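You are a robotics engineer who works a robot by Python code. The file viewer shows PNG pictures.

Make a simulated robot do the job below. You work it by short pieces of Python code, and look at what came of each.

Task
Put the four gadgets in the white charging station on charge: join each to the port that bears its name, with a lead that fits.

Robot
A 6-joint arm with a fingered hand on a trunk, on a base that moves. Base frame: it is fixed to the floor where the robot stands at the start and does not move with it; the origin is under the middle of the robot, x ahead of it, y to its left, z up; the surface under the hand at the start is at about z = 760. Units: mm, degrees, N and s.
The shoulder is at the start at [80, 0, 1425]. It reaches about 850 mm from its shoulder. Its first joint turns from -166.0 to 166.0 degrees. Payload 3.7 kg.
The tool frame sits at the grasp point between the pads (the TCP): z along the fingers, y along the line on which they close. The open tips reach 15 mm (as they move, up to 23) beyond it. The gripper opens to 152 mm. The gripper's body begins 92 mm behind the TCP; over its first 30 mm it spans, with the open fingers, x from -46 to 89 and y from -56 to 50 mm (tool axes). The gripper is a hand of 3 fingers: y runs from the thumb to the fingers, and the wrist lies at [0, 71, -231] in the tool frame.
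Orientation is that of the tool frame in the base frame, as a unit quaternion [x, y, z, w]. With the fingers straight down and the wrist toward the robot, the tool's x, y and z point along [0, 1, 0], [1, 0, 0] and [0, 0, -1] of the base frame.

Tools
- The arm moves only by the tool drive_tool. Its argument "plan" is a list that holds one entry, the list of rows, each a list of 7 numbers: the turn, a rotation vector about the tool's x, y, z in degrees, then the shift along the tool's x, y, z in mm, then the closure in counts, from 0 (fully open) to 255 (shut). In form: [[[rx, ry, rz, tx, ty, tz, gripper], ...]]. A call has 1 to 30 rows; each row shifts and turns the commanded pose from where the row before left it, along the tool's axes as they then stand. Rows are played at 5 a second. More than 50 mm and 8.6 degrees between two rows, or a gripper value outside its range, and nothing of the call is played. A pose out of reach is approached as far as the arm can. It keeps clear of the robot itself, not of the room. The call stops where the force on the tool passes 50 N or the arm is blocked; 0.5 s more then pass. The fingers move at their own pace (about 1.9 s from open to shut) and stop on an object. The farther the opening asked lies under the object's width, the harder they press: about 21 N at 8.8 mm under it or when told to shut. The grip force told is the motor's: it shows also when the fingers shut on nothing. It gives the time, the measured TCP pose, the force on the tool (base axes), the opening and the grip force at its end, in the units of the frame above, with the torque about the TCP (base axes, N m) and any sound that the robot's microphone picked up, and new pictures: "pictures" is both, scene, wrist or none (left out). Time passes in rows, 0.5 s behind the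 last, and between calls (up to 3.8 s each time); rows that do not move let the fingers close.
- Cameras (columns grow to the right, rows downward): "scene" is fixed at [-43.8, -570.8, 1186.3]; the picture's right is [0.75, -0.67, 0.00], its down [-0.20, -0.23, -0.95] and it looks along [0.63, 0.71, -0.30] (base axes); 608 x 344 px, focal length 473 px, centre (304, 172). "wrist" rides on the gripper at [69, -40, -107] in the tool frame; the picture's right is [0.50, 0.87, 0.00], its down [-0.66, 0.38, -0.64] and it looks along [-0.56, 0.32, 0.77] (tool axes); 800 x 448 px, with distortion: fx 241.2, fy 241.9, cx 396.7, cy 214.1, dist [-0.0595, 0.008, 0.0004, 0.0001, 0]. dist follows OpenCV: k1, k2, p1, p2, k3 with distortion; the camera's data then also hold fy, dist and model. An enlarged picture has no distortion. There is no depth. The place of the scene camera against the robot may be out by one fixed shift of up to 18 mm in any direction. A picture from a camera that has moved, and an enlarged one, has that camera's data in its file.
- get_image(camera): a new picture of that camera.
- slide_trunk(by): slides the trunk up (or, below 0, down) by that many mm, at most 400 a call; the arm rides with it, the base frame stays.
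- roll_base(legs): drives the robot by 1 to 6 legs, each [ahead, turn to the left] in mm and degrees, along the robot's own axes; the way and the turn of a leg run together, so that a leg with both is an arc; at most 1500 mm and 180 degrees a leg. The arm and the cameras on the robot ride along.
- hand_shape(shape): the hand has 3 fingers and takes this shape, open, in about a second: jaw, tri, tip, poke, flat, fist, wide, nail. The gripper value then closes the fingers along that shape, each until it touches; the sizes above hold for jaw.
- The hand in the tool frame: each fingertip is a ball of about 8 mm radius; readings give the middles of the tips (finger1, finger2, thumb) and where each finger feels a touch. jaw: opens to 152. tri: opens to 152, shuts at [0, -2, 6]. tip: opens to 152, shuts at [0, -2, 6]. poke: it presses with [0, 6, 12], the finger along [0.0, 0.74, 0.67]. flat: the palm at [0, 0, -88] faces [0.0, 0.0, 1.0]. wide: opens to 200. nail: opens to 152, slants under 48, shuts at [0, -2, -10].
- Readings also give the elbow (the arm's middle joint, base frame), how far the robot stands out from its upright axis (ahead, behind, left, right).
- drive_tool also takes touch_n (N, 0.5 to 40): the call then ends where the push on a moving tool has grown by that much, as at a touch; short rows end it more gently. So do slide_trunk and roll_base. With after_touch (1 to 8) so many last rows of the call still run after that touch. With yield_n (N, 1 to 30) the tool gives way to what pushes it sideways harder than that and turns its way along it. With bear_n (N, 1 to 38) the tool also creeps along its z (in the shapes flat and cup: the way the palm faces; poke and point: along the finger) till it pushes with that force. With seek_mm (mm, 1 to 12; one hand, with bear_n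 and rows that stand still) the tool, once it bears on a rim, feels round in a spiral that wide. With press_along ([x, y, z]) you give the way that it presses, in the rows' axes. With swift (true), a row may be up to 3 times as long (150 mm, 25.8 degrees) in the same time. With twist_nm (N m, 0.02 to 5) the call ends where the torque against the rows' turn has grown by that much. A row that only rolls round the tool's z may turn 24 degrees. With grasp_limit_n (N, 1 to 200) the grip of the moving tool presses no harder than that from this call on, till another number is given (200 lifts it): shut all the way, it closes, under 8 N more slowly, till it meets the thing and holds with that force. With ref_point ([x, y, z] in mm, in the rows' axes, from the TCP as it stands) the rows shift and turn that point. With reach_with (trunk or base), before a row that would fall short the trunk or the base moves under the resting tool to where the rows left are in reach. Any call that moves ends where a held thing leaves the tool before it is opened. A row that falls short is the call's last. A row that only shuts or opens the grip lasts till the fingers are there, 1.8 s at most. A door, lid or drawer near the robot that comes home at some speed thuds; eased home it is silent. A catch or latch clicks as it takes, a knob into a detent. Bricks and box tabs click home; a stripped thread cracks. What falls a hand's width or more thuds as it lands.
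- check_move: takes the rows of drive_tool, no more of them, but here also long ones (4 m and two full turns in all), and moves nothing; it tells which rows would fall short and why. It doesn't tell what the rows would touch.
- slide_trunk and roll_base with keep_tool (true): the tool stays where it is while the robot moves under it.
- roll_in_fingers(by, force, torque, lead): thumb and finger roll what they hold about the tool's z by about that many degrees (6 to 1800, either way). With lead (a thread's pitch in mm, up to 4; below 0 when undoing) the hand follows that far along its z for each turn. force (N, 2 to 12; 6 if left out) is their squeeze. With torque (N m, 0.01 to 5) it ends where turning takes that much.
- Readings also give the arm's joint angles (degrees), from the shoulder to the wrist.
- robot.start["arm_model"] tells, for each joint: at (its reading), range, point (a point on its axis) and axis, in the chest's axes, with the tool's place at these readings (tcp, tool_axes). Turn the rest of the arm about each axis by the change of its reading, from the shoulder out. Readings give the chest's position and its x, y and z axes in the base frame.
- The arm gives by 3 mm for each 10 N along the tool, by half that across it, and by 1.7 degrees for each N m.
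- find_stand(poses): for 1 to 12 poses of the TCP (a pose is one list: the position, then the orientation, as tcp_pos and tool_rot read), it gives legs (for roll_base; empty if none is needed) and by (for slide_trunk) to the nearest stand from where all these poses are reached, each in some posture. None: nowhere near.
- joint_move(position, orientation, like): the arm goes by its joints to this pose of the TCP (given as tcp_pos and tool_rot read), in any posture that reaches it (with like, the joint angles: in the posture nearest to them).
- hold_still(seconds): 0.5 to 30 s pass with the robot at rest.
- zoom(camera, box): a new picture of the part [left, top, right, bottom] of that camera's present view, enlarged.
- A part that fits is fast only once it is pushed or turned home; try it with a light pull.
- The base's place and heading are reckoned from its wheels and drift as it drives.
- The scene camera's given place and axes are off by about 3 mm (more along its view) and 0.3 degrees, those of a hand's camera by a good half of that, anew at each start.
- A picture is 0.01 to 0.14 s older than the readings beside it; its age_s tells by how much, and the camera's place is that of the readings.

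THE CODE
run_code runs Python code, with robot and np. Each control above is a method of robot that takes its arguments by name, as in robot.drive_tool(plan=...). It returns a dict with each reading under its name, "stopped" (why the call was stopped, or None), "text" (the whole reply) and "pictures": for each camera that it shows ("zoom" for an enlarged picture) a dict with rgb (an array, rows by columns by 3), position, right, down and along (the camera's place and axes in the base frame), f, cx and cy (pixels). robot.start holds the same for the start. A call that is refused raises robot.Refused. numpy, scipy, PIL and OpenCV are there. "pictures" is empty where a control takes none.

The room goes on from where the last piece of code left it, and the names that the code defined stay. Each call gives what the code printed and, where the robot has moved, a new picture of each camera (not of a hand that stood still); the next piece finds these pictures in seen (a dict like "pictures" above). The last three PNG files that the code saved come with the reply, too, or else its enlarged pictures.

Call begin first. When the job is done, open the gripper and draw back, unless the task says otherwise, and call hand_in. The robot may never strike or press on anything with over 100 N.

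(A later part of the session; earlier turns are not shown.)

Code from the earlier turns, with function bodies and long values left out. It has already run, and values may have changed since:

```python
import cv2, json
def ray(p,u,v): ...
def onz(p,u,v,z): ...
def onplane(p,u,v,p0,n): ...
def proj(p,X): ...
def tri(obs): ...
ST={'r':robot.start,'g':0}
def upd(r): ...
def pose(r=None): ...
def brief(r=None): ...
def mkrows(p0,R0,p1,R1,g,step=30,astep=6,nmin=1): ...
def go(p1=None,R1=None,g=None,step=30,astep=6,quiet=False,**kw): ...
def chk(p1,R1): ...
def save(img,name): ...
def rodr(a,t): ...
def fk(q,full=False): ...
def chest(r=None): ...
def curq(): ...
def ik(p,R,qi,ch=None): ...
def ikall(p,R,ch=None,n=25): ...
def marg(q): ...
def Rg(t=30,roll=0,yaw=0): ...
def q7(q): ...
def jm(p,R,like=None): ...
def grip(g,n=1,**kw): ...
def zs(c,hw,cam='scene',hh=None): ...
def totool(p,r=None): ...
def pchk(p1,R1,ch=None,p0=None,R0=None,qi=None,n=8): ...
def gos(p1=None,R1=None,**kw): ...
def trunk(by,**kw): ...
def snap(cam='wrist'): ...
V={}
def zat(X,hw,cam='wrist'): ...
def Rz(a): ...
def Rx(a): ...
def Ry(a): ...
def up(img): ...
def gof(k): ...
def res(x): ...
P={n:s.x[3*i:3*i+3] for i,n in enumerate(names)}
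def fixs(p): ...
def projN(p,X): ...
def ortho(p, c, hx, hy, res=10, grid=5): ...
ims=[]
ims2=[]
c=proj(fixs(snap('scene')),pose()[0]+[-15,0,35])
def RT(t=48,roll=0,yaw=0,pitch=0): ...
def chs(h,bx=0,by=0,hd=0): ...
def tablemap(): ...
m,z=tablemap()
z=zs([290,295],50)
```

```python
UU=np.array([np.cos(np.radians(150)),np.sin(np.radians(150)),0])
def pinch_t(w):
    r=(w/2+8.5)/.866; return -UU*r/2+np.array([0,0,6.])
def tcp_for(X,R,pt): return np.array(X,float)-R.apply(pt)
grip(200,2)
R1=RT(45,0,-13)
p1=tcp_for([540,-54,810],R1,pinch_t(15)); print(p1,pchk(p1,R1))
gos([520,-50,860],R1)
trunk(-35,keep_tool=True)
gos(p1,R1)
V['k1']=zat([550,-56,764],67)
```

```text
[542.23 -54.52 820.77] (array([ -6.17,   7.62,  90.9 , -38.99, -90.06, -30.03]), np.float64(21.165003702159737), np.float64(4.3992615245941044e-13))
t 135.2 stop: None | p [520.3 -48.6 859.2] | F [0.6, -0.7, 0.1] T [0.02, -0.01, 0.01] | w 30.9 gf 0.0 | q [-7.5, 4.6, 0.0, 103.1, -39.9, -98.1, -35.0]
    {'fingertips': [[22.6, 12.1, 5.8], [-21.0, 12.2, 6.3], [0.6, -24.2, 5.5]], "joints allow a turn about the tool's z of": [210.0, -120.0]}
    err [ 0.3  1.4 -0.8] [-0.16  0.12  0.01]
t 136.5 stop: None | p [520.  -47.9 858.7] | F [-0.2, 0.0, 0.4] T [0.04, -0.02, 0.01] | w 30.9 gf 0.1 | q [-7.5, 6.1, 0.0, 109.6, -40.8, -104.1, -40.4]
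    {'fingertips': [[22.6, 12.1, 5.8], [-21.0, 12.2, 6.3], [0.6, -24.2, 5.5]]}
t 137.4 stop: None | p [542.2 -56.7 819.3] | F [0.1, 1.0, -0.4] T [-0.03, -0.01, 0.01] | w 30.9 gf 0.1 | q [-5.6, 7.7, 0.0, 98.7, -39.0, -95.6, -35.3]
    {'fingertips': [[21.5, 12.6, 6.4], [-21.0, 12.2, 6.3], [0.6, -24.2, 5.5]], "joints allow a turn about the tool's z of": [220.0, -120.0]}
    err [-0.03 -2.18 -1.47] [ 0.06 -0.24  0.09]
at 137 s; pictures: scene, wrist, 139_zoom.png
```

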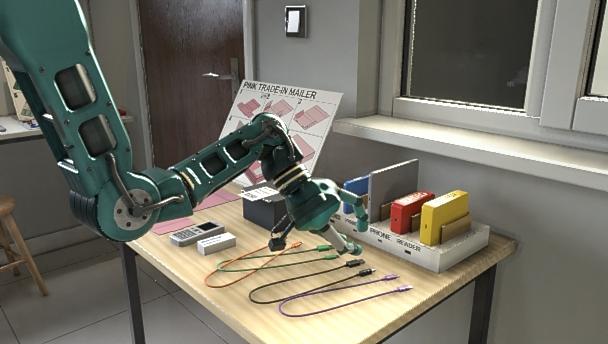

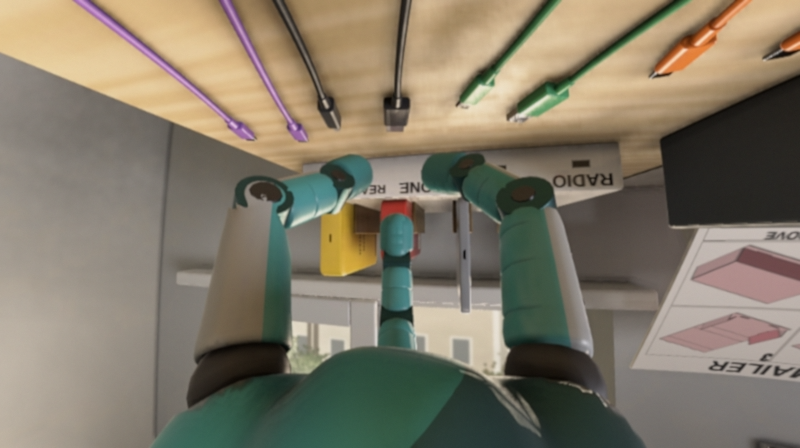

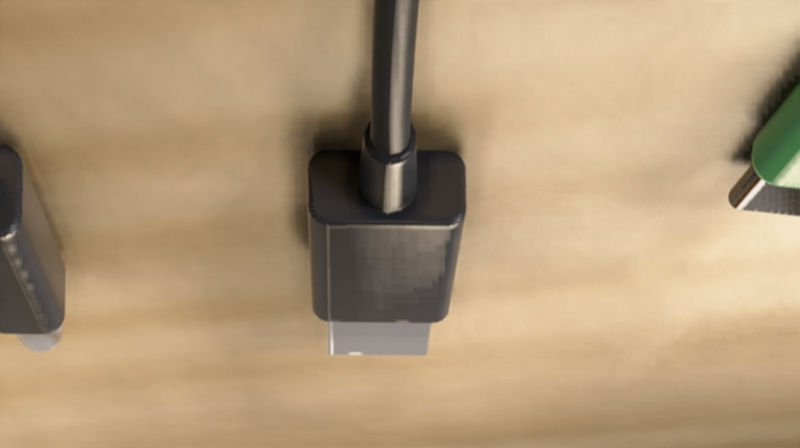

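```python
def blob(z,c,rad=45,thr=None):
    g=cv2.GaussianBlur(z['rgb'].astype(np.float32).mean(2),(0,0),1)
    u0,v0=int(c[0]),int(c[1]); a=max(0,u0-rad*2);b=max(0,v0-rad*2); sub=g[b:v0+rad*2,a:u0+rad*2]
    lo=np.percentile(sub,0.5);hi=np.percentile(sub,60); m=(sub<(thr or (lo+hi)/2)).astype(np.uint8)
    n,lab,stt,cen=cv2.connectedComponentsWithStats(m)
    best=None
    for i in range(1,n):
        x,y,w,h,A=stt[i]
        if A<60 or A/(w*h)<0.6 or x==0 or y==0 or x+w==sub.shape[1] or y+h==sub.shape[0]: continue
        d=np.hypot(cen[i][0]+a-c[0],cen[i][1]+b-c[1])
        if best is None or d<best[0]: best=(d,cen[i]+[a,b],(w,h,A))
    return best
def mv(d,R=None,n=1,g=None,frame='w',**kw):
    # relative shift in world axes
    P_,R_=pose(); g=ST['g'] if g is None else g; ST['g']=g
    t=R_.inv().apply(np.array(d,float))/n if frame=='w' else np.array(d,float)/n
    return upd(robot.drive_tool(plan=[[[0,0,0,*t.tolist(),g]]*n],**kw))
Z0=zat(P['pRADIO'],67)
def meas():
    z=zat(P['pRADIO'],67); b=blob(z,proj(z,P['pRADIO'])); X=onplane(z,*b[1],P['pRADIO'],[1,0,0]); return X-P['pRADIO'],b
cum=np.zeros(3);p00=pose()[0]
e,b=meas(); print('read',pose()[0]-p00,'port err',e,'true',pose()[0]-p00-e,b)
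for d in ([0,2,0],[0,-2,0],[0,0,2],[0,0,-2],[0,0,0],[0,.5,0],[0,.5,0],[0,.5,0],[0,0,.5],[0,0,.5],[0,-1.5,-1]):
    mv(d);cum+=d; e,b=meas(); print('cmd',cum,'read',pose()[0]-p00,'port err',e,'true',pose()[0]-p00-e, 'cam-tcp',totool(snap())['position'])
```

```text
read [0. 0. 0.] port err [ 0.   -0.62 -0.39] true [0.   0.62 0.39] (np.float64(5.435966356705949), array([379.35, 229.12]), (np.int32(100), np.int32(41), np.int32(3514)))
cmd [0. 2. 0.] read [-1.6  3.5  0.7] port err [ 0.   -0.89  0.59] true [-1.6   4.39  0.11] cam-tcp [  67.6   -38.4  -107.06]
cmd [0. 0. 0.] read [-0.8  1.5  1.8] port err [ 0.   -0.17  0.27] true [-0.8   1.67  1.53] cam-tcp [  69.13  -38.21 -107.72]
cmd [0. 0. 2.] read [0.  1.1 4.3] port err [ 0.    0.66 -0.92] true [0.   0.44 5.22] cam-tcp [  70.28  -39.03 -107.14]
cmd [0. 0. 0.] read [-0.1  1.   1.4] port err [ 0.   -2.22 -1.76] true [-0.1   3.22  3.16] cam-tcp [  68.39  -39.2  -105.88]
cmd [0. 0. 0.] read [-0.2  1.1  1.3] port err [ 0.   -2.17 -1.68] true [-0.2   3.27  2.98] cam-tcp [  68.33  -39.17 -105.95]
cmd [0.  0.5 0. ] read [-0.2  1.   1.3] port err [ 0.   -2.26 -1.58] true [-0.2   3.26  2.88] cam-tcp [  68.28  -39.11 -105.88]
cmd [0. 1. 0.] read [-0.2  1.   1.3] port err [ 0.   -2.28 -1.62] true [-0.2   3.28  2.92] cam-tcp [  68.28  -39.11 -105.88]
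cmd [0.  1.5 0. ] read [-0.4  1.9  1.6] port err [ 0.   -0.1  -0.19] true [-0.4   2.    1.79] cam-tcp [  69.59  -37.07 -106.69]
cmd [0.  1.5 0.5] read [0.2 1.7 2.5] port err [ 0.   -0.46 -0.06] true [0.2  2.16 2.56] cam-tcp [  69.38  -37.   -107.18]
cmd [0.  1.5 1. ] read [0.2 1.7 2.6] port err [ 0.   -0.39 -0.06] true [0.2  2.09 2.66] cam-tcp [  69.44  -36.93 -107.19]
cmd [0. 0. 0.] read [-0.9  1.6  1.7] port err [ 0.    0.05 -0.51] true [-0.9   1.55  2.21] cam-tcp [  69.78  -37.4  -106.88]
at 142 s; pictures: scene, wrist, 179_zoom.png, 183_zoom.png, 187_zoom.png
```

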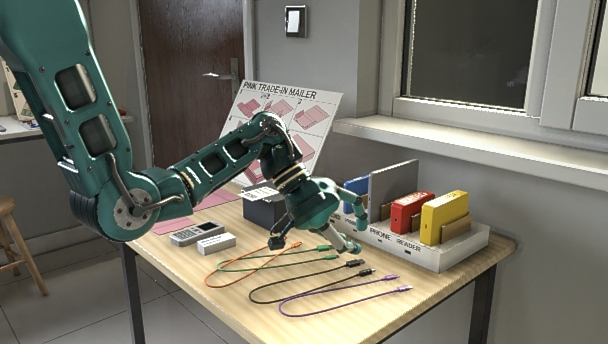

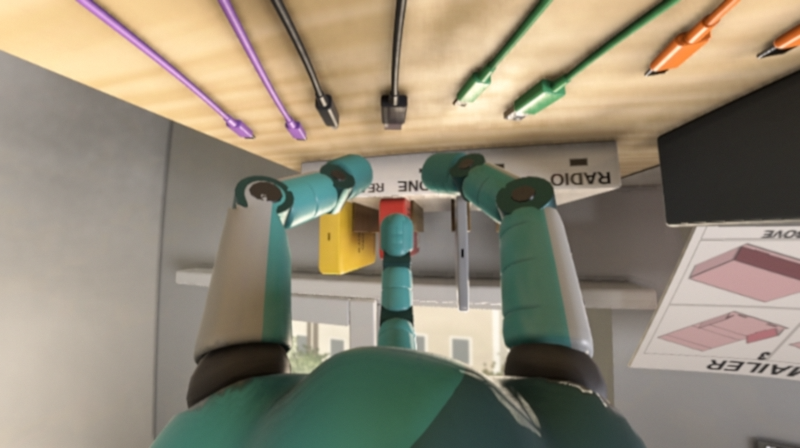

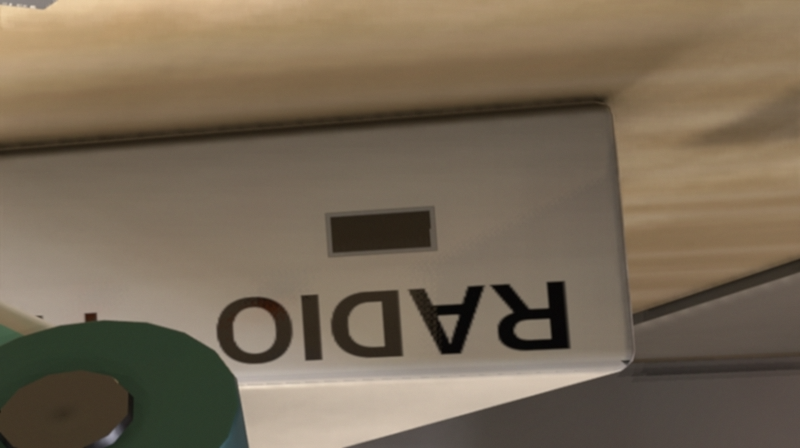

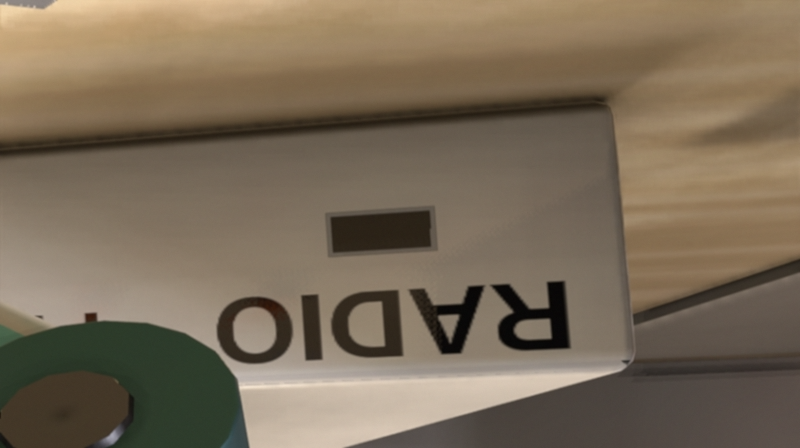

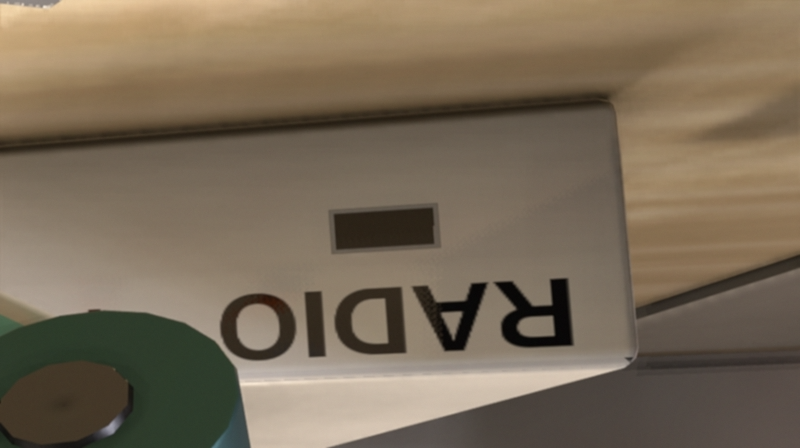

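```python
def meas2():
    z=zat(P['pRADIO'],67); b=blob(z,proj(z,P['pRADIO']))
    return np.array([(b[1][0]-z['cx'])/z['f'],(b[1][1]-z['cy'])/z['f']])
w=snap(); dep=(P['pRADIO']-w['position'])@w['along']; print(dep,w['right'],w['down'])
cum=np.zeros(3);p00=pose()[0]; m0=meas2()
for d in ([0,2,0],[0,-2,0],[0,0,2],[0,0,-2],[0,0,0],[0,.5,0],[0,.5,0],[0,.5,0],[0,.5,0],[0,0,.5],[0,0,.5],[0,0,.5],[0,-2,-1.5],[0,10,10],[0,-10,-10],[0,-10,-10],[0,10,10],[0,0,0]):
    r=mv(d);cum+=d; print('cmd',cum,'read',pose()[0]-p00,'true(right,down)',-(meas2()-m0)*dep,r['joint angles'])
save(np.zeros((8,8,3)),'a.png')
```

```text
196.29370197370028 [0.22 0.97 0.  ] [ 0.08 -0.02  1.  ]
cmd [0. 2. 0.] read [ 0.4  2.2 -0.9] true(right,down) [ 2.4  -0.36] [-6.2, 7.8, 0.0, 98.8, -39.1, -96.2, -35.1]
cmd [0. 0. 0.] read [-1.1 -0.2  0.6] true(right,down) [-0.1   0.34] [-5.9, 7.8, 0.0, 98.9, -39.0, -96.0, -35.4]
cmd [0. 0. 2.] read [-0.2 -1.1  2.2] true(right,down) [0.07 1.97] [-5.9, 7.9, 0.0, 99.2, -39.1, -96.3, -35.7]
cmd [0. 0. 0.] read [ 1.7  1.2 -0.1] true(right,down) [-1.34  0.92] [-5.7, 7.9, 0.0, 98.8, -39.0, -96.0, -35.5]
cmd [0. 0. 0.] read [ 1.8  1.2 -0.1] true(right,down) [-1.36  0.96] [-5.7, 8.0, 0.0, 98.8, -39.0, -96.0, -35.5]
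cmd [0.  0.5 0. ] read [ 0.2 -1.2  1.4] true(right,down) [-0.11  0.65] [-5.9, 7.9, 0.0, 98.9, -39.0, -96.1, -35.5]
cmd [0. 1. 0.] read [0.4 0.9 0.6] true(right,down) [0.47 0.72] [-6.0, 8.0, 0.0, 98.8, -39.1, -96.1, -35.3]
cmd [0.  1.5 0. ] read [0.5 1.  0.6] true(right,down) [0.48 0.68] [-6.0, 8.0, 0.0, 98.7, -39.1, -96.1, -35.3]
cmd [0. 2. 0.] read [-0.3  1.1  1. ] true(right,down) [1.51 0.46] [-6.1, 7.9, 0.0, 98.9, -39.1, -96.2, -35.3]
cmd [0.  2.  0.5] read [-0.3  1.1  1.1] true(right,down) [1.61 0.48] [-6.1, 7.9, 0.0, 98.9, -39.1, -96.2, -35.3]
cmd [0. 2. 1.] read [0.2 1.8 2. ] true(right,down) [1.71 1.12] [-6.1, 7.9, 0.0, 99.0, -39.1, -96.3, -35.4]
cmd [0.  2.  1.5] read [0.2 1.8 2.2] true(right,down) [1.64 1.31] [-6.1, 7.9, 0.0, 99.1, -39.1, -96.4, -35.4]
cmd [0. 0. 0.] read [ 1.1 -0.6 -0.8] true(right,down) [-1.02  0.2 ] [-5.8, 7.9, 0.0, 98.8, -39.0, -95.9, -35.5]
cmd [ 0. 10. 10.] read [-0.5  9.9 10. ] true(right,down) [10.49  8.4 ] [-7.3, 8.2, 0.0, 100.4, -39.6, -98.4, -35.5]
cmd [0. 0. 0.] read [-0.2  0.3 -1.6] true(right,down) [ 0.   -1.11] [-5.8, 7.8, 0.0, 98.7, -39.0, -95.8, -35.3]
cmd [  0. -10. -10.] read [  0.7 -11.1 -10.8] true(right,down) [-13.66  -9.17] [-4.0, 7.4, 0.0, 97.1, -38.5, -93.2, -35.4]
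cmd [0. 0. 0.] read [ 0.4 -0.4 -0.6] true(right,down) [ 0.12 -0.67] [-5.9, 7.7, 0.0, 98.9, -39.1, -96.0, -35.4]
cmd [0. 0. 0.] read [ 0.6 -0.9 -0.5] true(right,down) [-0.46 -0.1 ] [-5.8, 7.8, 0.0, 98.9, -39.0, -96.0, -35.4]
at 151 s; pictures: scene, wrist, a.png
```

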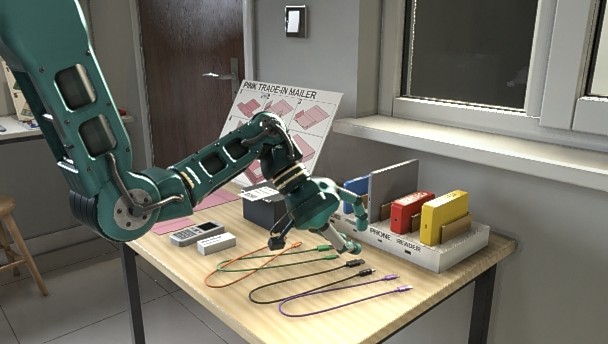

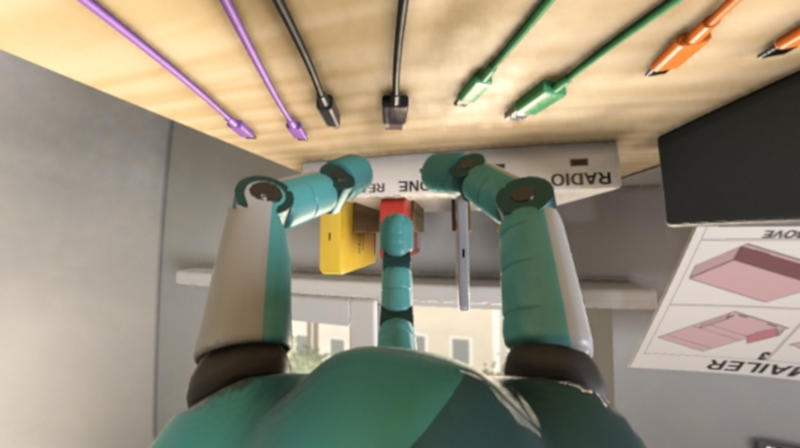

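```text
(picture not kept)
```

```python
CM={'p':pose()[0].copy(),'R':pose()[1]}
def sync(): CM['p'],CM['R']=pose()[0].copy(),pose()[1]
def cgo(p1=None,R1=None,g=None,step=30,astep=6,quiet=False,nmin=1,tail=0,check=True,**kw):
    p0,R0=CM['p'],CM['R']
    p1=p0 if p1 is None else np.array(p1,float); R1=R0 if R1 is None else R1
    g=ST['g'] if g is None else g; ST['g']=g
    if check and (np.linalg.norm(p1-p0)>15 or (R0.inv()*R1).magnitude()>.08):
        q,mm,me=pchk(p1,R1)
        if me>0.5 or mm<0.5: raise Exception(f'unreachable {q} {mm} {me}')
    rows=mkrows(p0,R0,p1,R1,g,step,astep,nmin)+[[0,0,0,0,0,0,g]]*tail
    for i in range(0,len(rows),30):
        r=upd(robot.drive_tool(plan=[rows[i:i+30]],**kw))
        if r['stopped']:break
    odd=r['stopped'] or any(k.startswith('out of reach') for k in r) or 'bear_n' in kw or 'yield_n' in kw
    if odd: sync()
    else: CM['p'],CM['R']=p1.copy(),R1
    if not quiet: brief(r); print('    read-cmd',pose()[0]-p1,np.degrees((pose()[1]*R1.inv()).as_rotvec()))
    return r
def cmv(d,**kw): return cgo(CM['p']+np.array(d,float),**kw)
def pinchpos(w): P_,R_=pose(); return P_+R_.apply(pinch_t(w))
R1=RT(45,0,-15)
cgo(tcp_for([543,-55.5,782],R1,pinch_t(15)),R1,g=205)
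print(pinchpos(15))
z1=zs([397,160],67,'wrist'); z2=zs(proj(fixs(snap('scene')),[535,-55,780]),51)
```

```text
t 151.6 stop: None | p [544.  -55.3 792.4] | F [0.4, -0.6, 0.1] T [-0.01, 0.03, -0.03] | w 29.2 gf 0.1 | q [-6.7, 8.5, 0.0, 91.8, -39.4, -93.1, -28.7]
    {'fingertips': [[19.7, 11.6, 6.2], [-21.1, 11.8, 5.3], [-0.3, -23.1, 6.0]], "joints allow a turn about the tool's z of": [210.0, -130.0]}
    read-cmd [-1.21  0.79 -0.37] [ 0.06 -0.21 -0.31]
[541.83 -54.69 781.62]
at 152 s; pictures: scene, wrist, 249_zoom.png, 251_zoom.png
```

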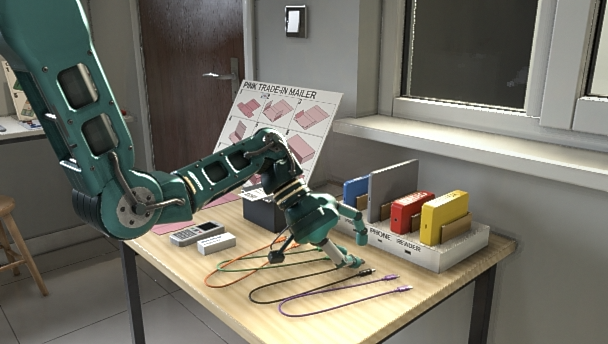

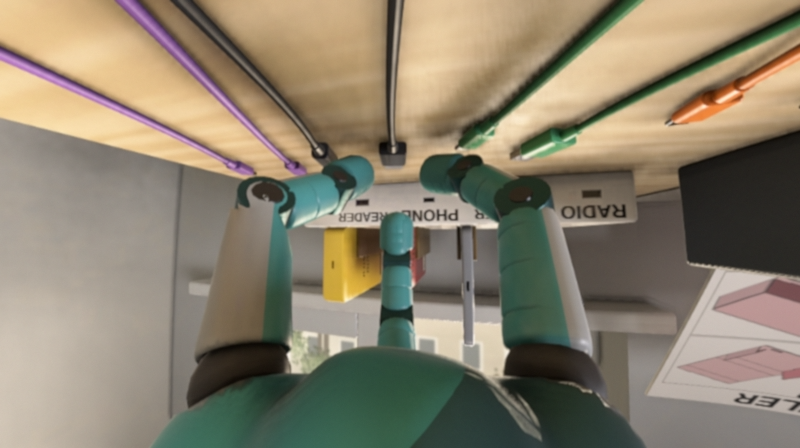

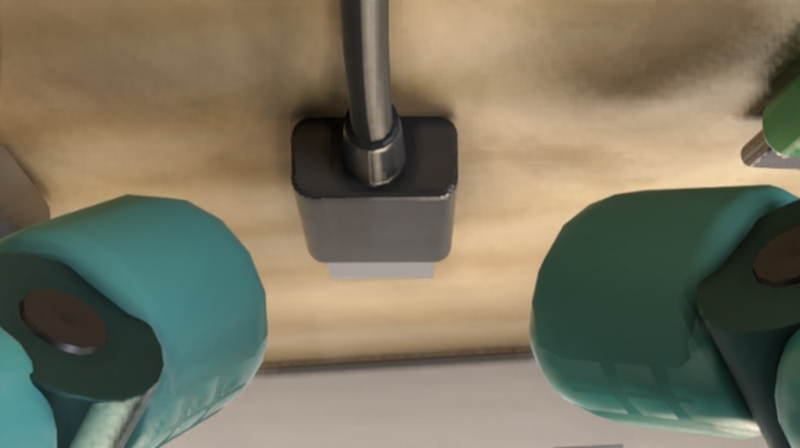

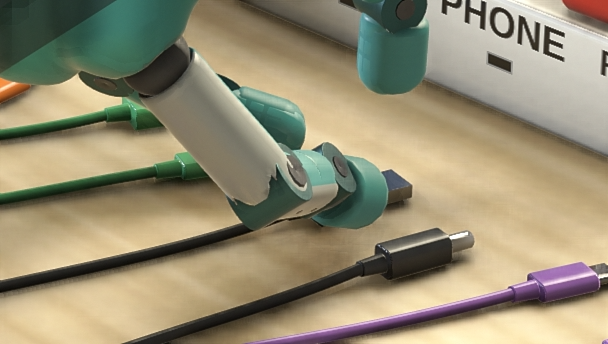

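```python
R1=RT(45,0,0)
cgo(tcp_for([560,-55,786],R1,pinch_t(11)),R1,g=222,quiet=True)
cgo(tcp_for([592,-55,777],R1,pinch_t(11)),R1)
r=cmv([0,0,-14],step=1,touch_n=2.0)
print(r['text']); print(pinchpos(11))
z1=zs([397,175],100,'wrist'); z2=zs(proj(fixs(snap('scene')),[570,-65,775]),51)
```

```text
t 153.5 stop: None | p [592.5 -54.5 787.9] | F [0.6, 0.5, -0.2] T [-0.01, 0.0, -0.01] | w 20.1 gf 0.1 | q [-0.9, 13.0, 0.0, 84.6, -35.0, -78.5, -44.0]
    {'fingertips': [[15.4, 9.3, 6.0], [-15.9, 8.9, 5.6], [0.5, -18.0, 6.0]], "joints allow a turn about the tool's z of": [320.0, -170.0]}
    read-cmd [-0.97  0.5   0.94] [0.03 0.19 0.05]
t 155.9 stop: stopped in row 9: the force on the tool changed by as much as was asked; the commanded pose now lies on the row's line, as far along as the tool got | p [592.6 -55.1 780. ] | F [1.5, -0.6, 1.2] T [0.01, -0.04, 0.04] | w 20.6 gf 0.1 | q [-1.0, 13.1, 0.0, 82.9, -35.2, -77.3, -43.0]
    {'fingertips': [[15.4, 9.3, 6.0], [-15.9, 8.9, 5.6], [0.5, -18.0, 6.0]], 'touch': [None, None, [6.0, -19.3, 15.1]], "joints allow a turn about the tool's z of": [240.0, -100.0], 'stopped in row 9': "the force on the tool changed by as much as was asked; the commanded pose now lies on the row's line, as far along as the tool got"}
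    read-cmd [-0.87 -0.1   7.04] [-0.07  0.22  0.  ]
clock: 155.9
tcp_pos: [592.6, -55.1, 780.0]
tool_rot: [0.239, 0.893, 0.098, 0.368]
wrist_force: [1.5, -0.6, 1.2]
wrist_torque: [0.01, -0.04, 0.04]
grip_width: 20.6
grip_force: 0.1
shape: tip
fingertips: [[15.4, 9.3, 6.0], [-15.9, 8.9, 5.6], [0.5, -18.0, 6.0]]
touch: [-, -, [6.0, -19.3, 15.1]]
joint angles: [-1.0, 13.1, 0.0, 82.9, -35.2, -77.3, -43.0]
elbow: [190.8, 0.3, 974.3]
joints allow a turn about the tool's z of: [240.0, -100.0]
trunk travel left (down, up): [-661.0, 179.0]
robot x, y, heading: [0.6, -2.8, 0.2]
stands out: [624.0, 268.0, 304.0, 304.0]
chest position: [-0.5, 0.1, 1301.2]
chest axes: [[1.0, 0.0, 0.0001], [0.0, 1.0, 0.0], [-0.0001, 0.0, 1.0]]
stopped in row 9: the force on the tool changed by as much as was asked; the commanded pose now lies on the row's line, as far along as the tool got
[591.09 -55.11 770.05]
at 156 s; pictures: scene, wrist, 256_zoom.png, 258_zoom.png
```

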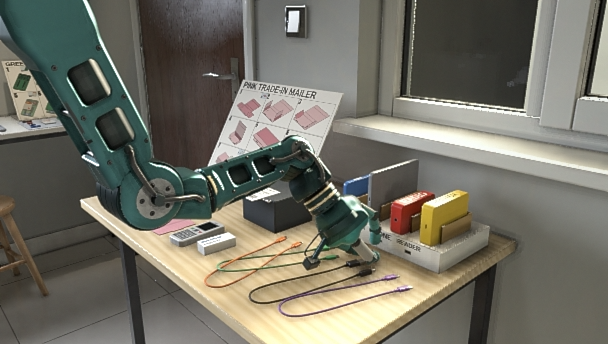

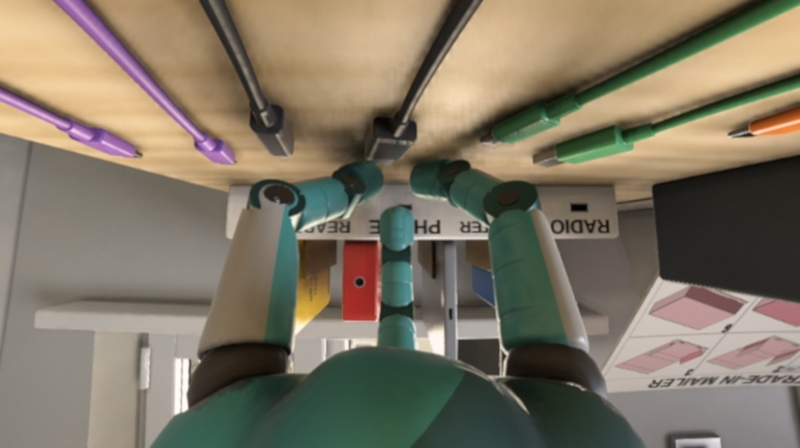

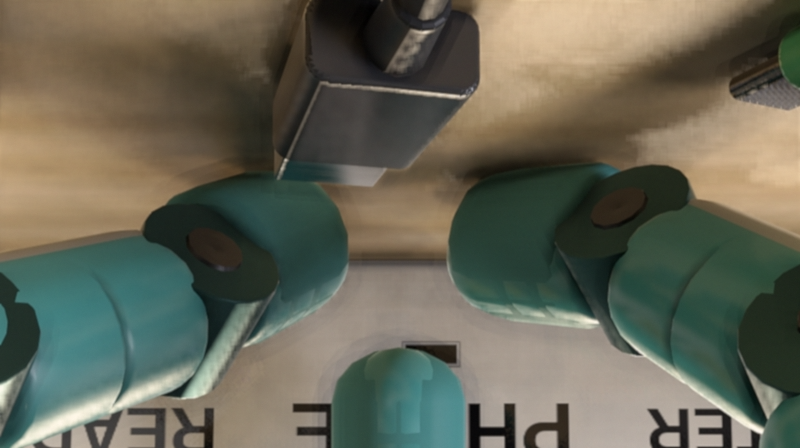

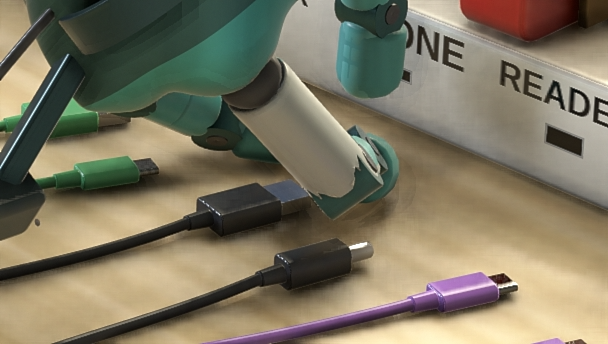

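```python
cmv([0,0,18],quiet=True)
R1=RT(30,0,-15)
cgo(tcp_for([543,-57,782],R1,pinch_t(15)),R1,g=203)
print(pinchpos(15))
z1=zs([397,160],67,'wrist'); z2=zs(proj(fixs(snap('scene')),[535,-55,780]),51)
```

```text
t 157.7 stop: None | p [548.7 -58.  792.4] | F [-0.1, 0.3, -0.9] T [0.03, -0.01, -0.01] | w 30.7 gf 0.1 | q [-3.3, 18.2, 0.0, 84.2, -35.3, -104.5, -40.6]
    {'fingertips': [[19.8, 12.1, 6.4], [-20.9, 11.5, 5.8], [0.6, -23.9, 6.5]], "joints allow a turn about the tool's z of": [220.0, -120.0]}
    read-cmd [0.87 0.29 0.58] [ 0.14 -0.23 -0.27]
[543.92 -56.66 782.57]
at 158 s; pictures: scene, wrist, 262_zoom.png, 264_zoom.png
```

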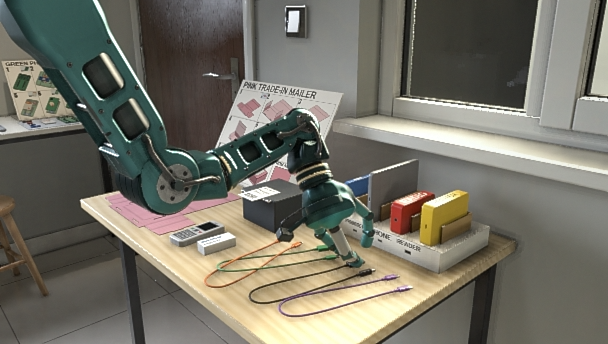

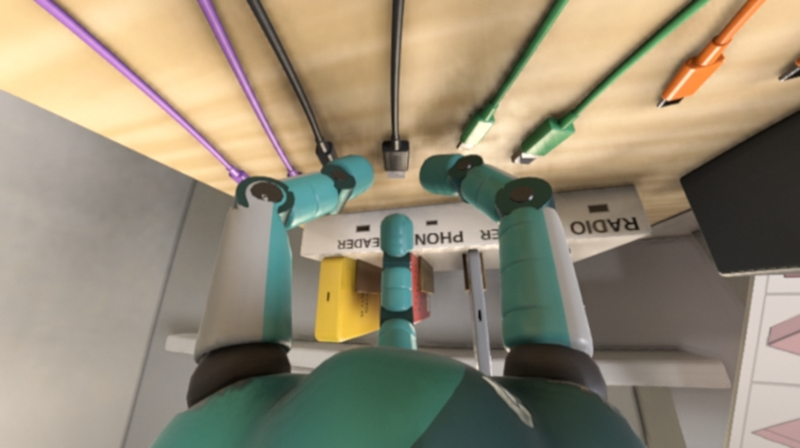

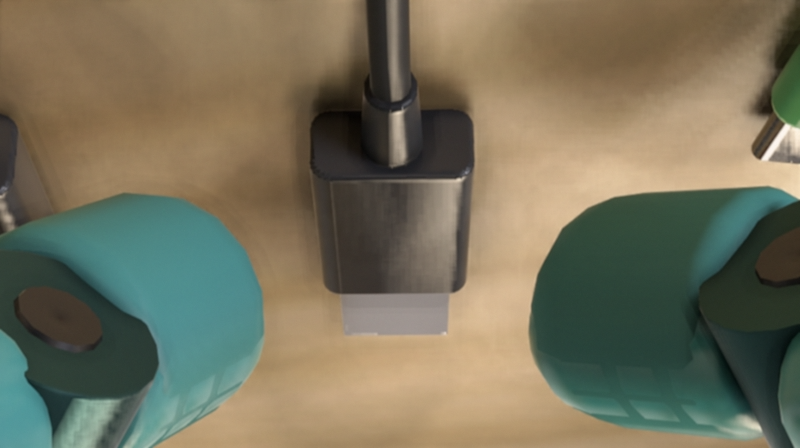

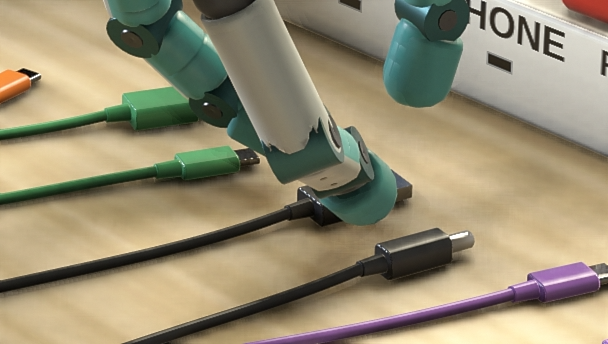

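```python
grip(211,2)
r=cmv([0,0,-17],step=1,touch_n=2.5); print(pinchpos(15))
za=zs([397,180],67,'wrist')
r=grip(255,1,grasp_limit_n=6); brief()
r=grip(255,3); brief()
zb=zs([397,180],67,'wrist'); z2=zs(proj(fixs(snap('scene')),[535,-55,775]),51)
```

```text
t 162.0 stop: stopped in row 14: the force on the tool changed by as much as was asked; the commanded pose now lies on the row's line, as far along as the tool got | p [548.2 -57.9 782. ] | F [-0.4, 0.3, 0.2] T [-0.01, -0.03, -0.02] | w 26.3 gf 0.1 | q [-3.2, 18.2, 0.0, 81.9, -35.0, -102.5, -39.4]
    {'fingertips': [[18.3, 9.6, 6.1], [-17.7, 9.4, 5.5], [-0.3, -20.3, 5.7]], 'touch': [None, None, [5.6, -23.0, 15.3]], "joints allow a turn about the tool's z of": [220.0, -120.0], 'stopped in row 14': "the force on the tool changed by as much as was asked; the commanded pose now lies on the row's line, as far along as the tool got"}
    read-cmd [0.37 0.39 7.18] [ 0.11 -0.23 -0.17]
[543.41 -56.57 772.17]
t 163.1 stop: None | p [548.2 -57.9 782.1] | F [0.7, -0.5, 0.7] T [0.02, 0.02, -0.02] | w 10.3 gf 4.0 | q [-3.2, 18.2, 0.0, 81.9, -35.0, -102.5, -39.4]
    {'mean force': [-0.01, 0.14, 0.91], 'fingertips': [[11.7, 6.9, 5.6], [-6.9, 3.7, 6.5], [-0.3, -16.3, 5.9]], 'touch': [[11.4, 0.8, 11.0], None, [4.9, -11.8, 10.0]], "joints allow a turn about the tool's z of": [220.0, -120.0]}
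t 163.9 stop: None | p [548.1 -57.9 782.4] | F [-0.3, 0.3, 1.0] T [0.0, -0.01, 0.03] | w 9.0 gf 3.2 | q [-3.2, 18.2, 0.0, 81.9, -35.0, -102.6, -39.4]
    {'mean force': [0.3, -0.1, 1.13], 'fingertips': [[9.8, 6.1, 6.2], [-4.0, 2.9, 4.2], [-0.1, -12.8, 5.6]], 'touch': [[9.9, 0.9, 11.9], None, [5.1, -11.2, 11.4]], "joints allow a turn about the tool's z of": [220.0, -120.0]}
at 164 s; pictures: scene, wrist, 268_zoom.png, 271_zoom.png, 273_zoom.png
```

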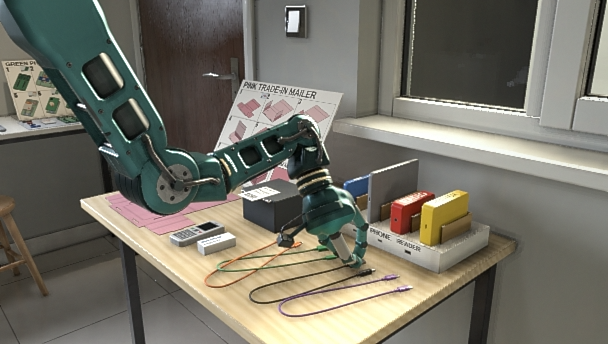

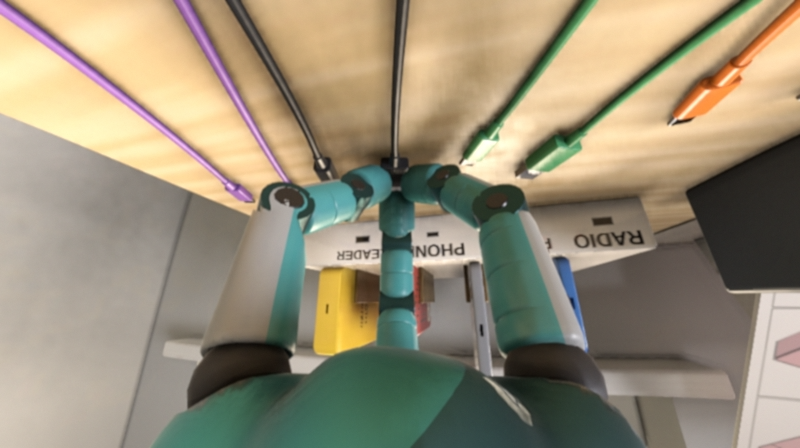

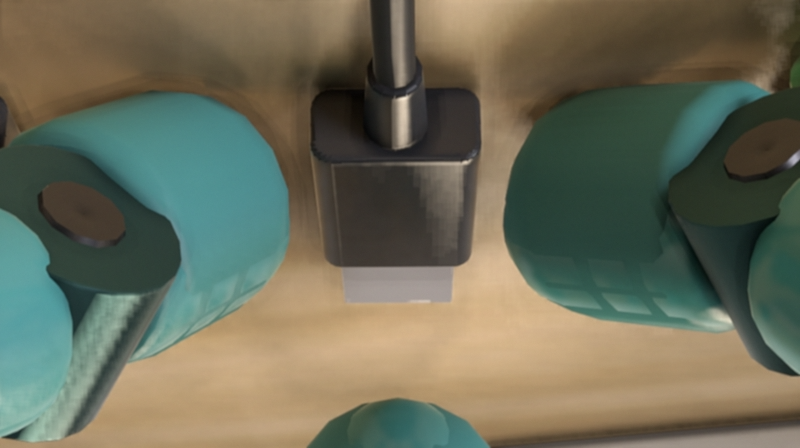

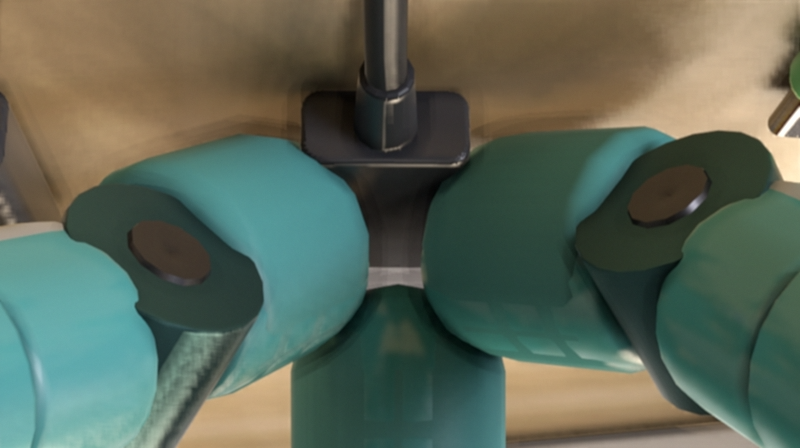

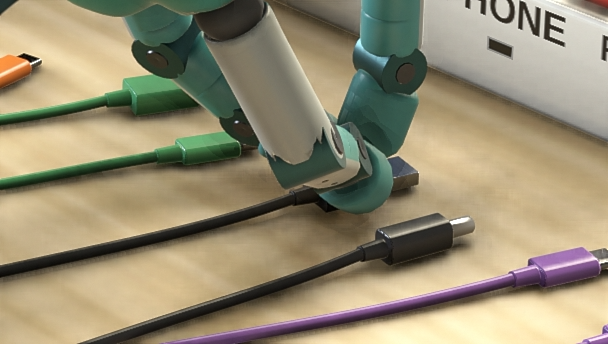

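```python
def show(r=None):
    r=r or ST['r']; print('z',r['tcp_pos'],'F',r.get('mean force',r['wrist_force']),'w',r['grip_width'],'gf',r['grip_force'],'tips',r['fingertips'],'touch',r.get('touch'),r['stopped'] or '')
r=grip(208,3,grasp_limit_n=200); show()
for i in range(4):
    cmv([0,0,-1],quiet=True,tail=3); show()
za=zs([397,180],67,'wrist')
```

```text
z [547.9, -57.8, 782.4] F [-0.14, 0.37, 1.22] w 27.0 gf 0.0 tips [[18.8, 11.2, 5.1], [-19.0, 10.4, 6.2], [-0.2, -22.5, 5.5]] touch [None, None, [5.1, -23.7, 15.8]] 
z [547.8, -57.8, 782.4] F [0.2, -0.22, 2.3] w 26.9 gf 0.0 tips [[18.8, 11.2, 5.1], [-19.0, 10.4, 6.2], [-0.2, -22.5, 5.5]] touch [None, None, [5.0, -23.4, 16.1]] 
z [547.7, -57.9, 782.3] F [-0.22, -0.09, 4.42] w 27.0 gf 0.0 tips [[18.8, 11.2, 5.1], [-19.0, 10.4, 6.2], [-0.2, -22.5, 5.5]] touch [None, None, [4.9, -23.8, 16.4]] 
z [547.8, -58.0, 781.8] F [-0.29, -0.34, 6.2] w 29.1 gf 0.1 tips [[18.9, 10.3, 5.3], [-19.0, 10.4, 6.2], [-0.2, -22.5, 5.5]] touch [None, None, [4.6, -23.1, 14.5]] 
z [547.7, -58.0, 781.9] F [-0.37, 0.59, 8.24] w 27.6 gf 0.1 tips [[19.4, 11.0, 5.8], [-19.0, 10.4, 6.2], [-0.2, -22.5, 5.5]] touch [None, None, [4.9, -23.1, 14.5]]
at 169 s; pictures: scene, wrist, 280_zoom.png
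```

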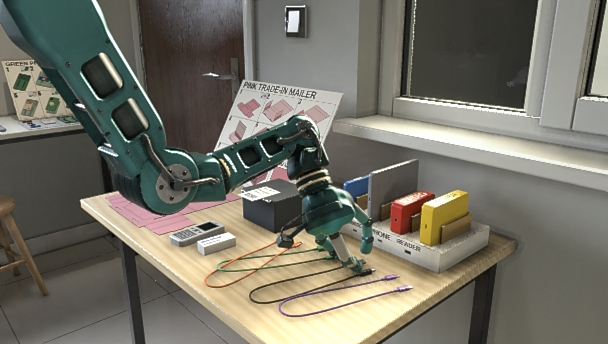

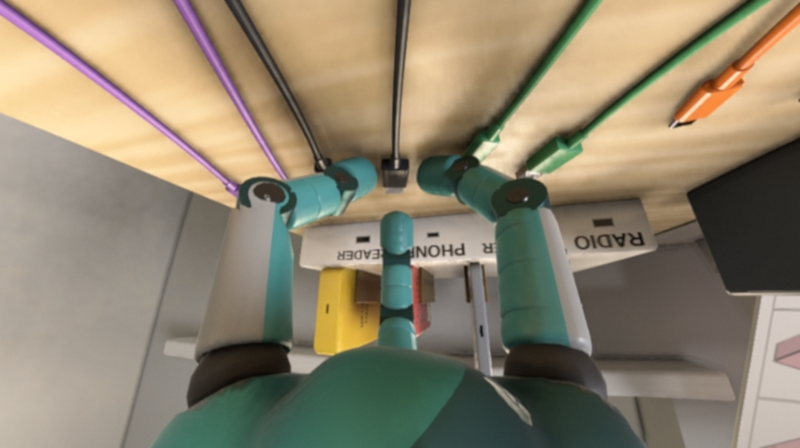

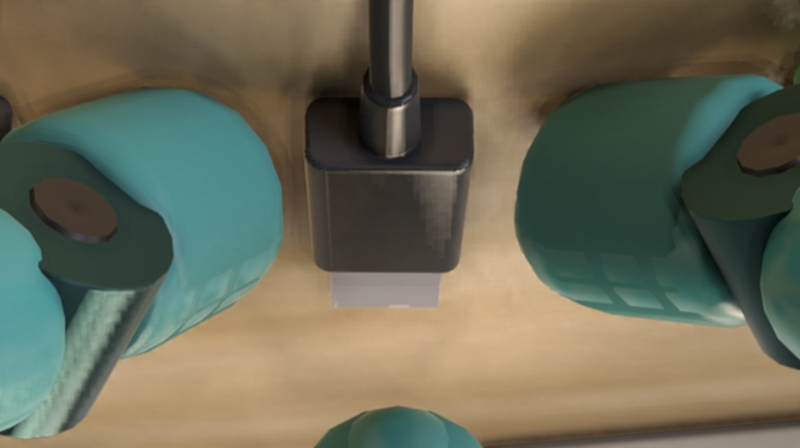

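```python
cmv([0,0,25],quiet=True)
def RF(t=48,roll=0,yaw=0,pitch=0): return Rz(yaw)*Ry(-pitch)*Rg(t,roll)*Rz(-90)   # thumb on top, finger1+finger2 pinch
print(RF(0).as_matrix(), RF(45).apply([0,-.643,.766]))
for h in (1400,1300,1200):
    print(h)
    for t in (0,25,45):
        for n,p,R in [('pick',[545,-55,772],RF(t,0,-15)),('port',[612,83,795],RF(t))]:
            print('  ',t,n,[(q.round().tolist(),(fk(q,True)[2][2]+[0,0,h]).round().tolist()) for q in ikall(p,R,chs(h),10)])
```

```text
[[-0. -1.  0.]
 [-1.  0.  0.]
 [-0.  0. -1.]] [ 1.   -0.   -0.09]
1400
   0 pick [([5.0, 20.0, 58.0, -10.0, -39.0, -165.0], [229.0, -14.0, 1091.0])]
   0 port [([-10.0, 38.0, 31.0, -13.0, -30.0, -161.0], [313.0, 42.0, 1152.0])]
   25 pick [([2.0, 6.0, 66.0, -56.0, -14.0, -119.0], [151.0, -3.0, 1064.0]), ([2.0, 6.0, 66.0, 124.0, 14.0, 61.0], [151.0, -3.0, 1064.0])]
   25 port [([-13.0, 18.0, 54.0, 124.0, 14.0, 61.0], [218.0, 31.0, 1087.0]), ([-13.0, 18.0, 54.0, -56.0, -14.0, -119.0], [218.0, 31.0, 1087.0])]
   45 pick [([-0.0, 5.0, 50.0, 29.0, 33.0, 157.0], [144.0, -0.0, 1063.0]), ([-0.0, 5.0, 50.0, -151.0, -33.0, -23.0], [144.0, -0.0, 1063.0])]
   45 port [([-15.0, 17.0, 39.0, -152.0, -32.0, -23.0], [208.0, 33.0, 1083.0])]
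1300
   0 pick [([5.0, 17.0, 84.0, -7.0, -62.0, -169.0], [214.0, -13.0, 985.0])]
   0 port [([-10.0, 31.0, 67.0, -8.0, -59.0, -168.0], [281.0, 36.0, 1025.0])]
   25 pick [([2.0, 2.0, 94.0, -21.0, -33.0, -157.0], [125.0, -2.0, 960.0]), ([2.0, 2.0, 94.0, 159.0, 33.0, 23.0], [125.0, -2.0, 960.0])]
   25 port [([-13.0, 14.0, 83.0, 159.0, 34.0, 23.0], [193.0, 25.0, 977.0]), ([-13.0, 14.0, 83.0, -21.0, -34.0, -157.0], [193.0, 25.0, 977.0])]
   45 pick [([-0.0, -5.0, 87.0, 79.0, 15.0, 103.0], [85.0, -0.0, 957.0]), ([-0.0, -5.0, 87.0, -101.0, -15.0, -77.0], [85.0, -0.0, 957.0])]
   45 port [([-15.0, 6.0, 79.0, 92.0, 15.0, 90.0], [149.0, 18.0, 964.0]), ([-15.0, 6.0, 79.0, -88.0, -15.0, -91.0], [149.0, 18.0, 964.0])]
1200
   0 pick [([5.0, 21.0, 100.0, -6.0, -82.0, -172.0], [237.0, -15.0, 895.0])]
   0 port [([-10.0, 34.0, 83.0, -7.0, -78.0, -171.0], [297.0, 39.0, 937.0])]
   25 pick [([2.0, 4.0, 113.0, -14.0, -54.0, -166.0], [141.0, -3.0, 862.0])]
   25 port [([-13.0, 17.0, 101.0, -14.0, -54.0, -166.0], [209.0, 29.0, 883.0])]
   45 pick [([-0.0, -6.0, 110.0, 140.0, 24.0, 38.0], [77.0, -0.0, 857.0]), ([-0.0, -6.0, 110.0, -40.0, -24.0, -142.0], [77.0, -0.0, 857.0])]
   45 port [([-15.0, 6.0, 101.0, 146.0, 27.0, 33.0], [147.0, 17.0, 864.0]), ([-15.0, 6.0, 101.0, -34.0, -27.0, -147.0], [147.0, 17.0, 864.0])]
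at 170 s; pictures: scene, wrist
```

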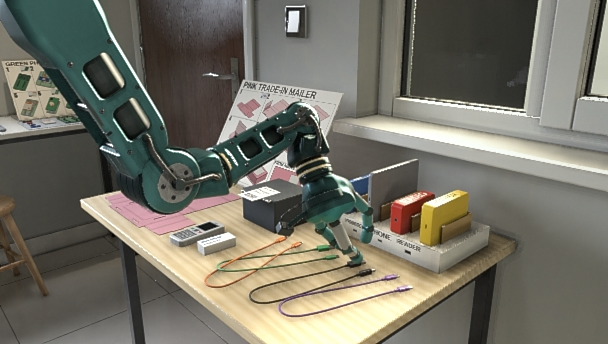

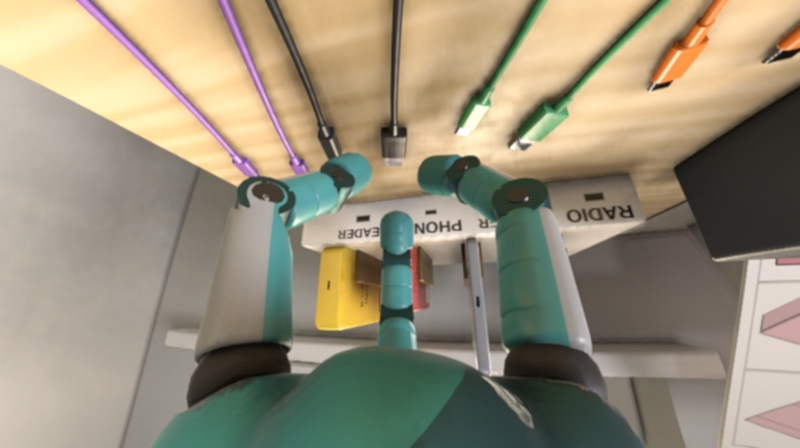

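```python
R1=RT(30,-4,-15)
cgo(tcp_for([544,-58,780],R1,pinch_t(15)),R1,g=208,quiet=True)
r=cmv([0,0,-14],step=1,touch_n=3,quiet=True); show()
for i in range(2):
    cmv([0,0,-1],quiet=True,tail=3); show()
ims=[zs([397,180],67,'wrist')['rgb']]
for g in (216,222,228):
    r=grip(g,4); show(); ims.append(zs([397,180],67,'wrist')['rgb'])
save(np.vstack([np.hstack(ims[:2]),np.hstack(ims[2:])]),'a.png')
```

```text
z [549.6, -58.7, 781.8] F [1.1, -0.5, 0.7] w 27.4 gf 0.1 tips [[19.4, 11.0, 5.8], [-19.0, 10.4, 6.2], [0.3, -21.9, 6.1]] touch [[19.7, 6.7, 15.2], None, None] stopped in row 10: the force on the tool changed by as much as was asked; the commanded pose now lies on the row's line, as far along as the tool got
z [548.5, -59.0, 781.1] F [0.25, 0.71, 2.41] w 27.1 gf 0.0 tips [[19.4, 11.0, 5.8], [-19.0, 10.4, 6.2], [0.3, -21.9, 6.1]] touch [[19.6, 5.3, 16.0], None, None] 
z [548.7, -59.0, 780.6] F [-0.51, 0.78, 4.33] w 27.8 gf 0.1 tips [[19.4, 11.0, 5.8], [-19.0, 10.4, 6.2], [0.3, -21.9, 6.1]] touch [[20.3, 6.0, 15.1], None, None] 
z [550.3, -59.0, 780.3] F [-0.24, 0.22, 2.2] w 22.2 gf 0.0 tips [[17.3, 10.0, 6.4], [-16.8, 10.0, 5.4], [0.3, -21.6, 7.4]] touch [None, None, [4.1, -19.9, 13.3]] stopped in row 4: the held thing left the tool; the commanded pose is now the measured one
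z [550.2, -58.9, 779.8] F [-0.17, -0.05, 1.16] w 20.1 gf 0.0 tips [[15.5, 8.7, 5.8], [-16.3, 8.8, 6.0], [0.4, -19.1, 5.7]] touch [[15.6, 3.9, 15.8], None, None] 
z [550.1, -58.9, 780.3] F [0.02, -0.16, 1.13] w 17.1 gf 2.8 tips [[9.8, 6.9, 4.4], [-10.1, 6.2, 3.9], [-0.1, -14.3, 3.7]] touch [None, None, [4.2, -13.4, 10.1]]
at 180 s; pictures: scene, wrist, a.png
```

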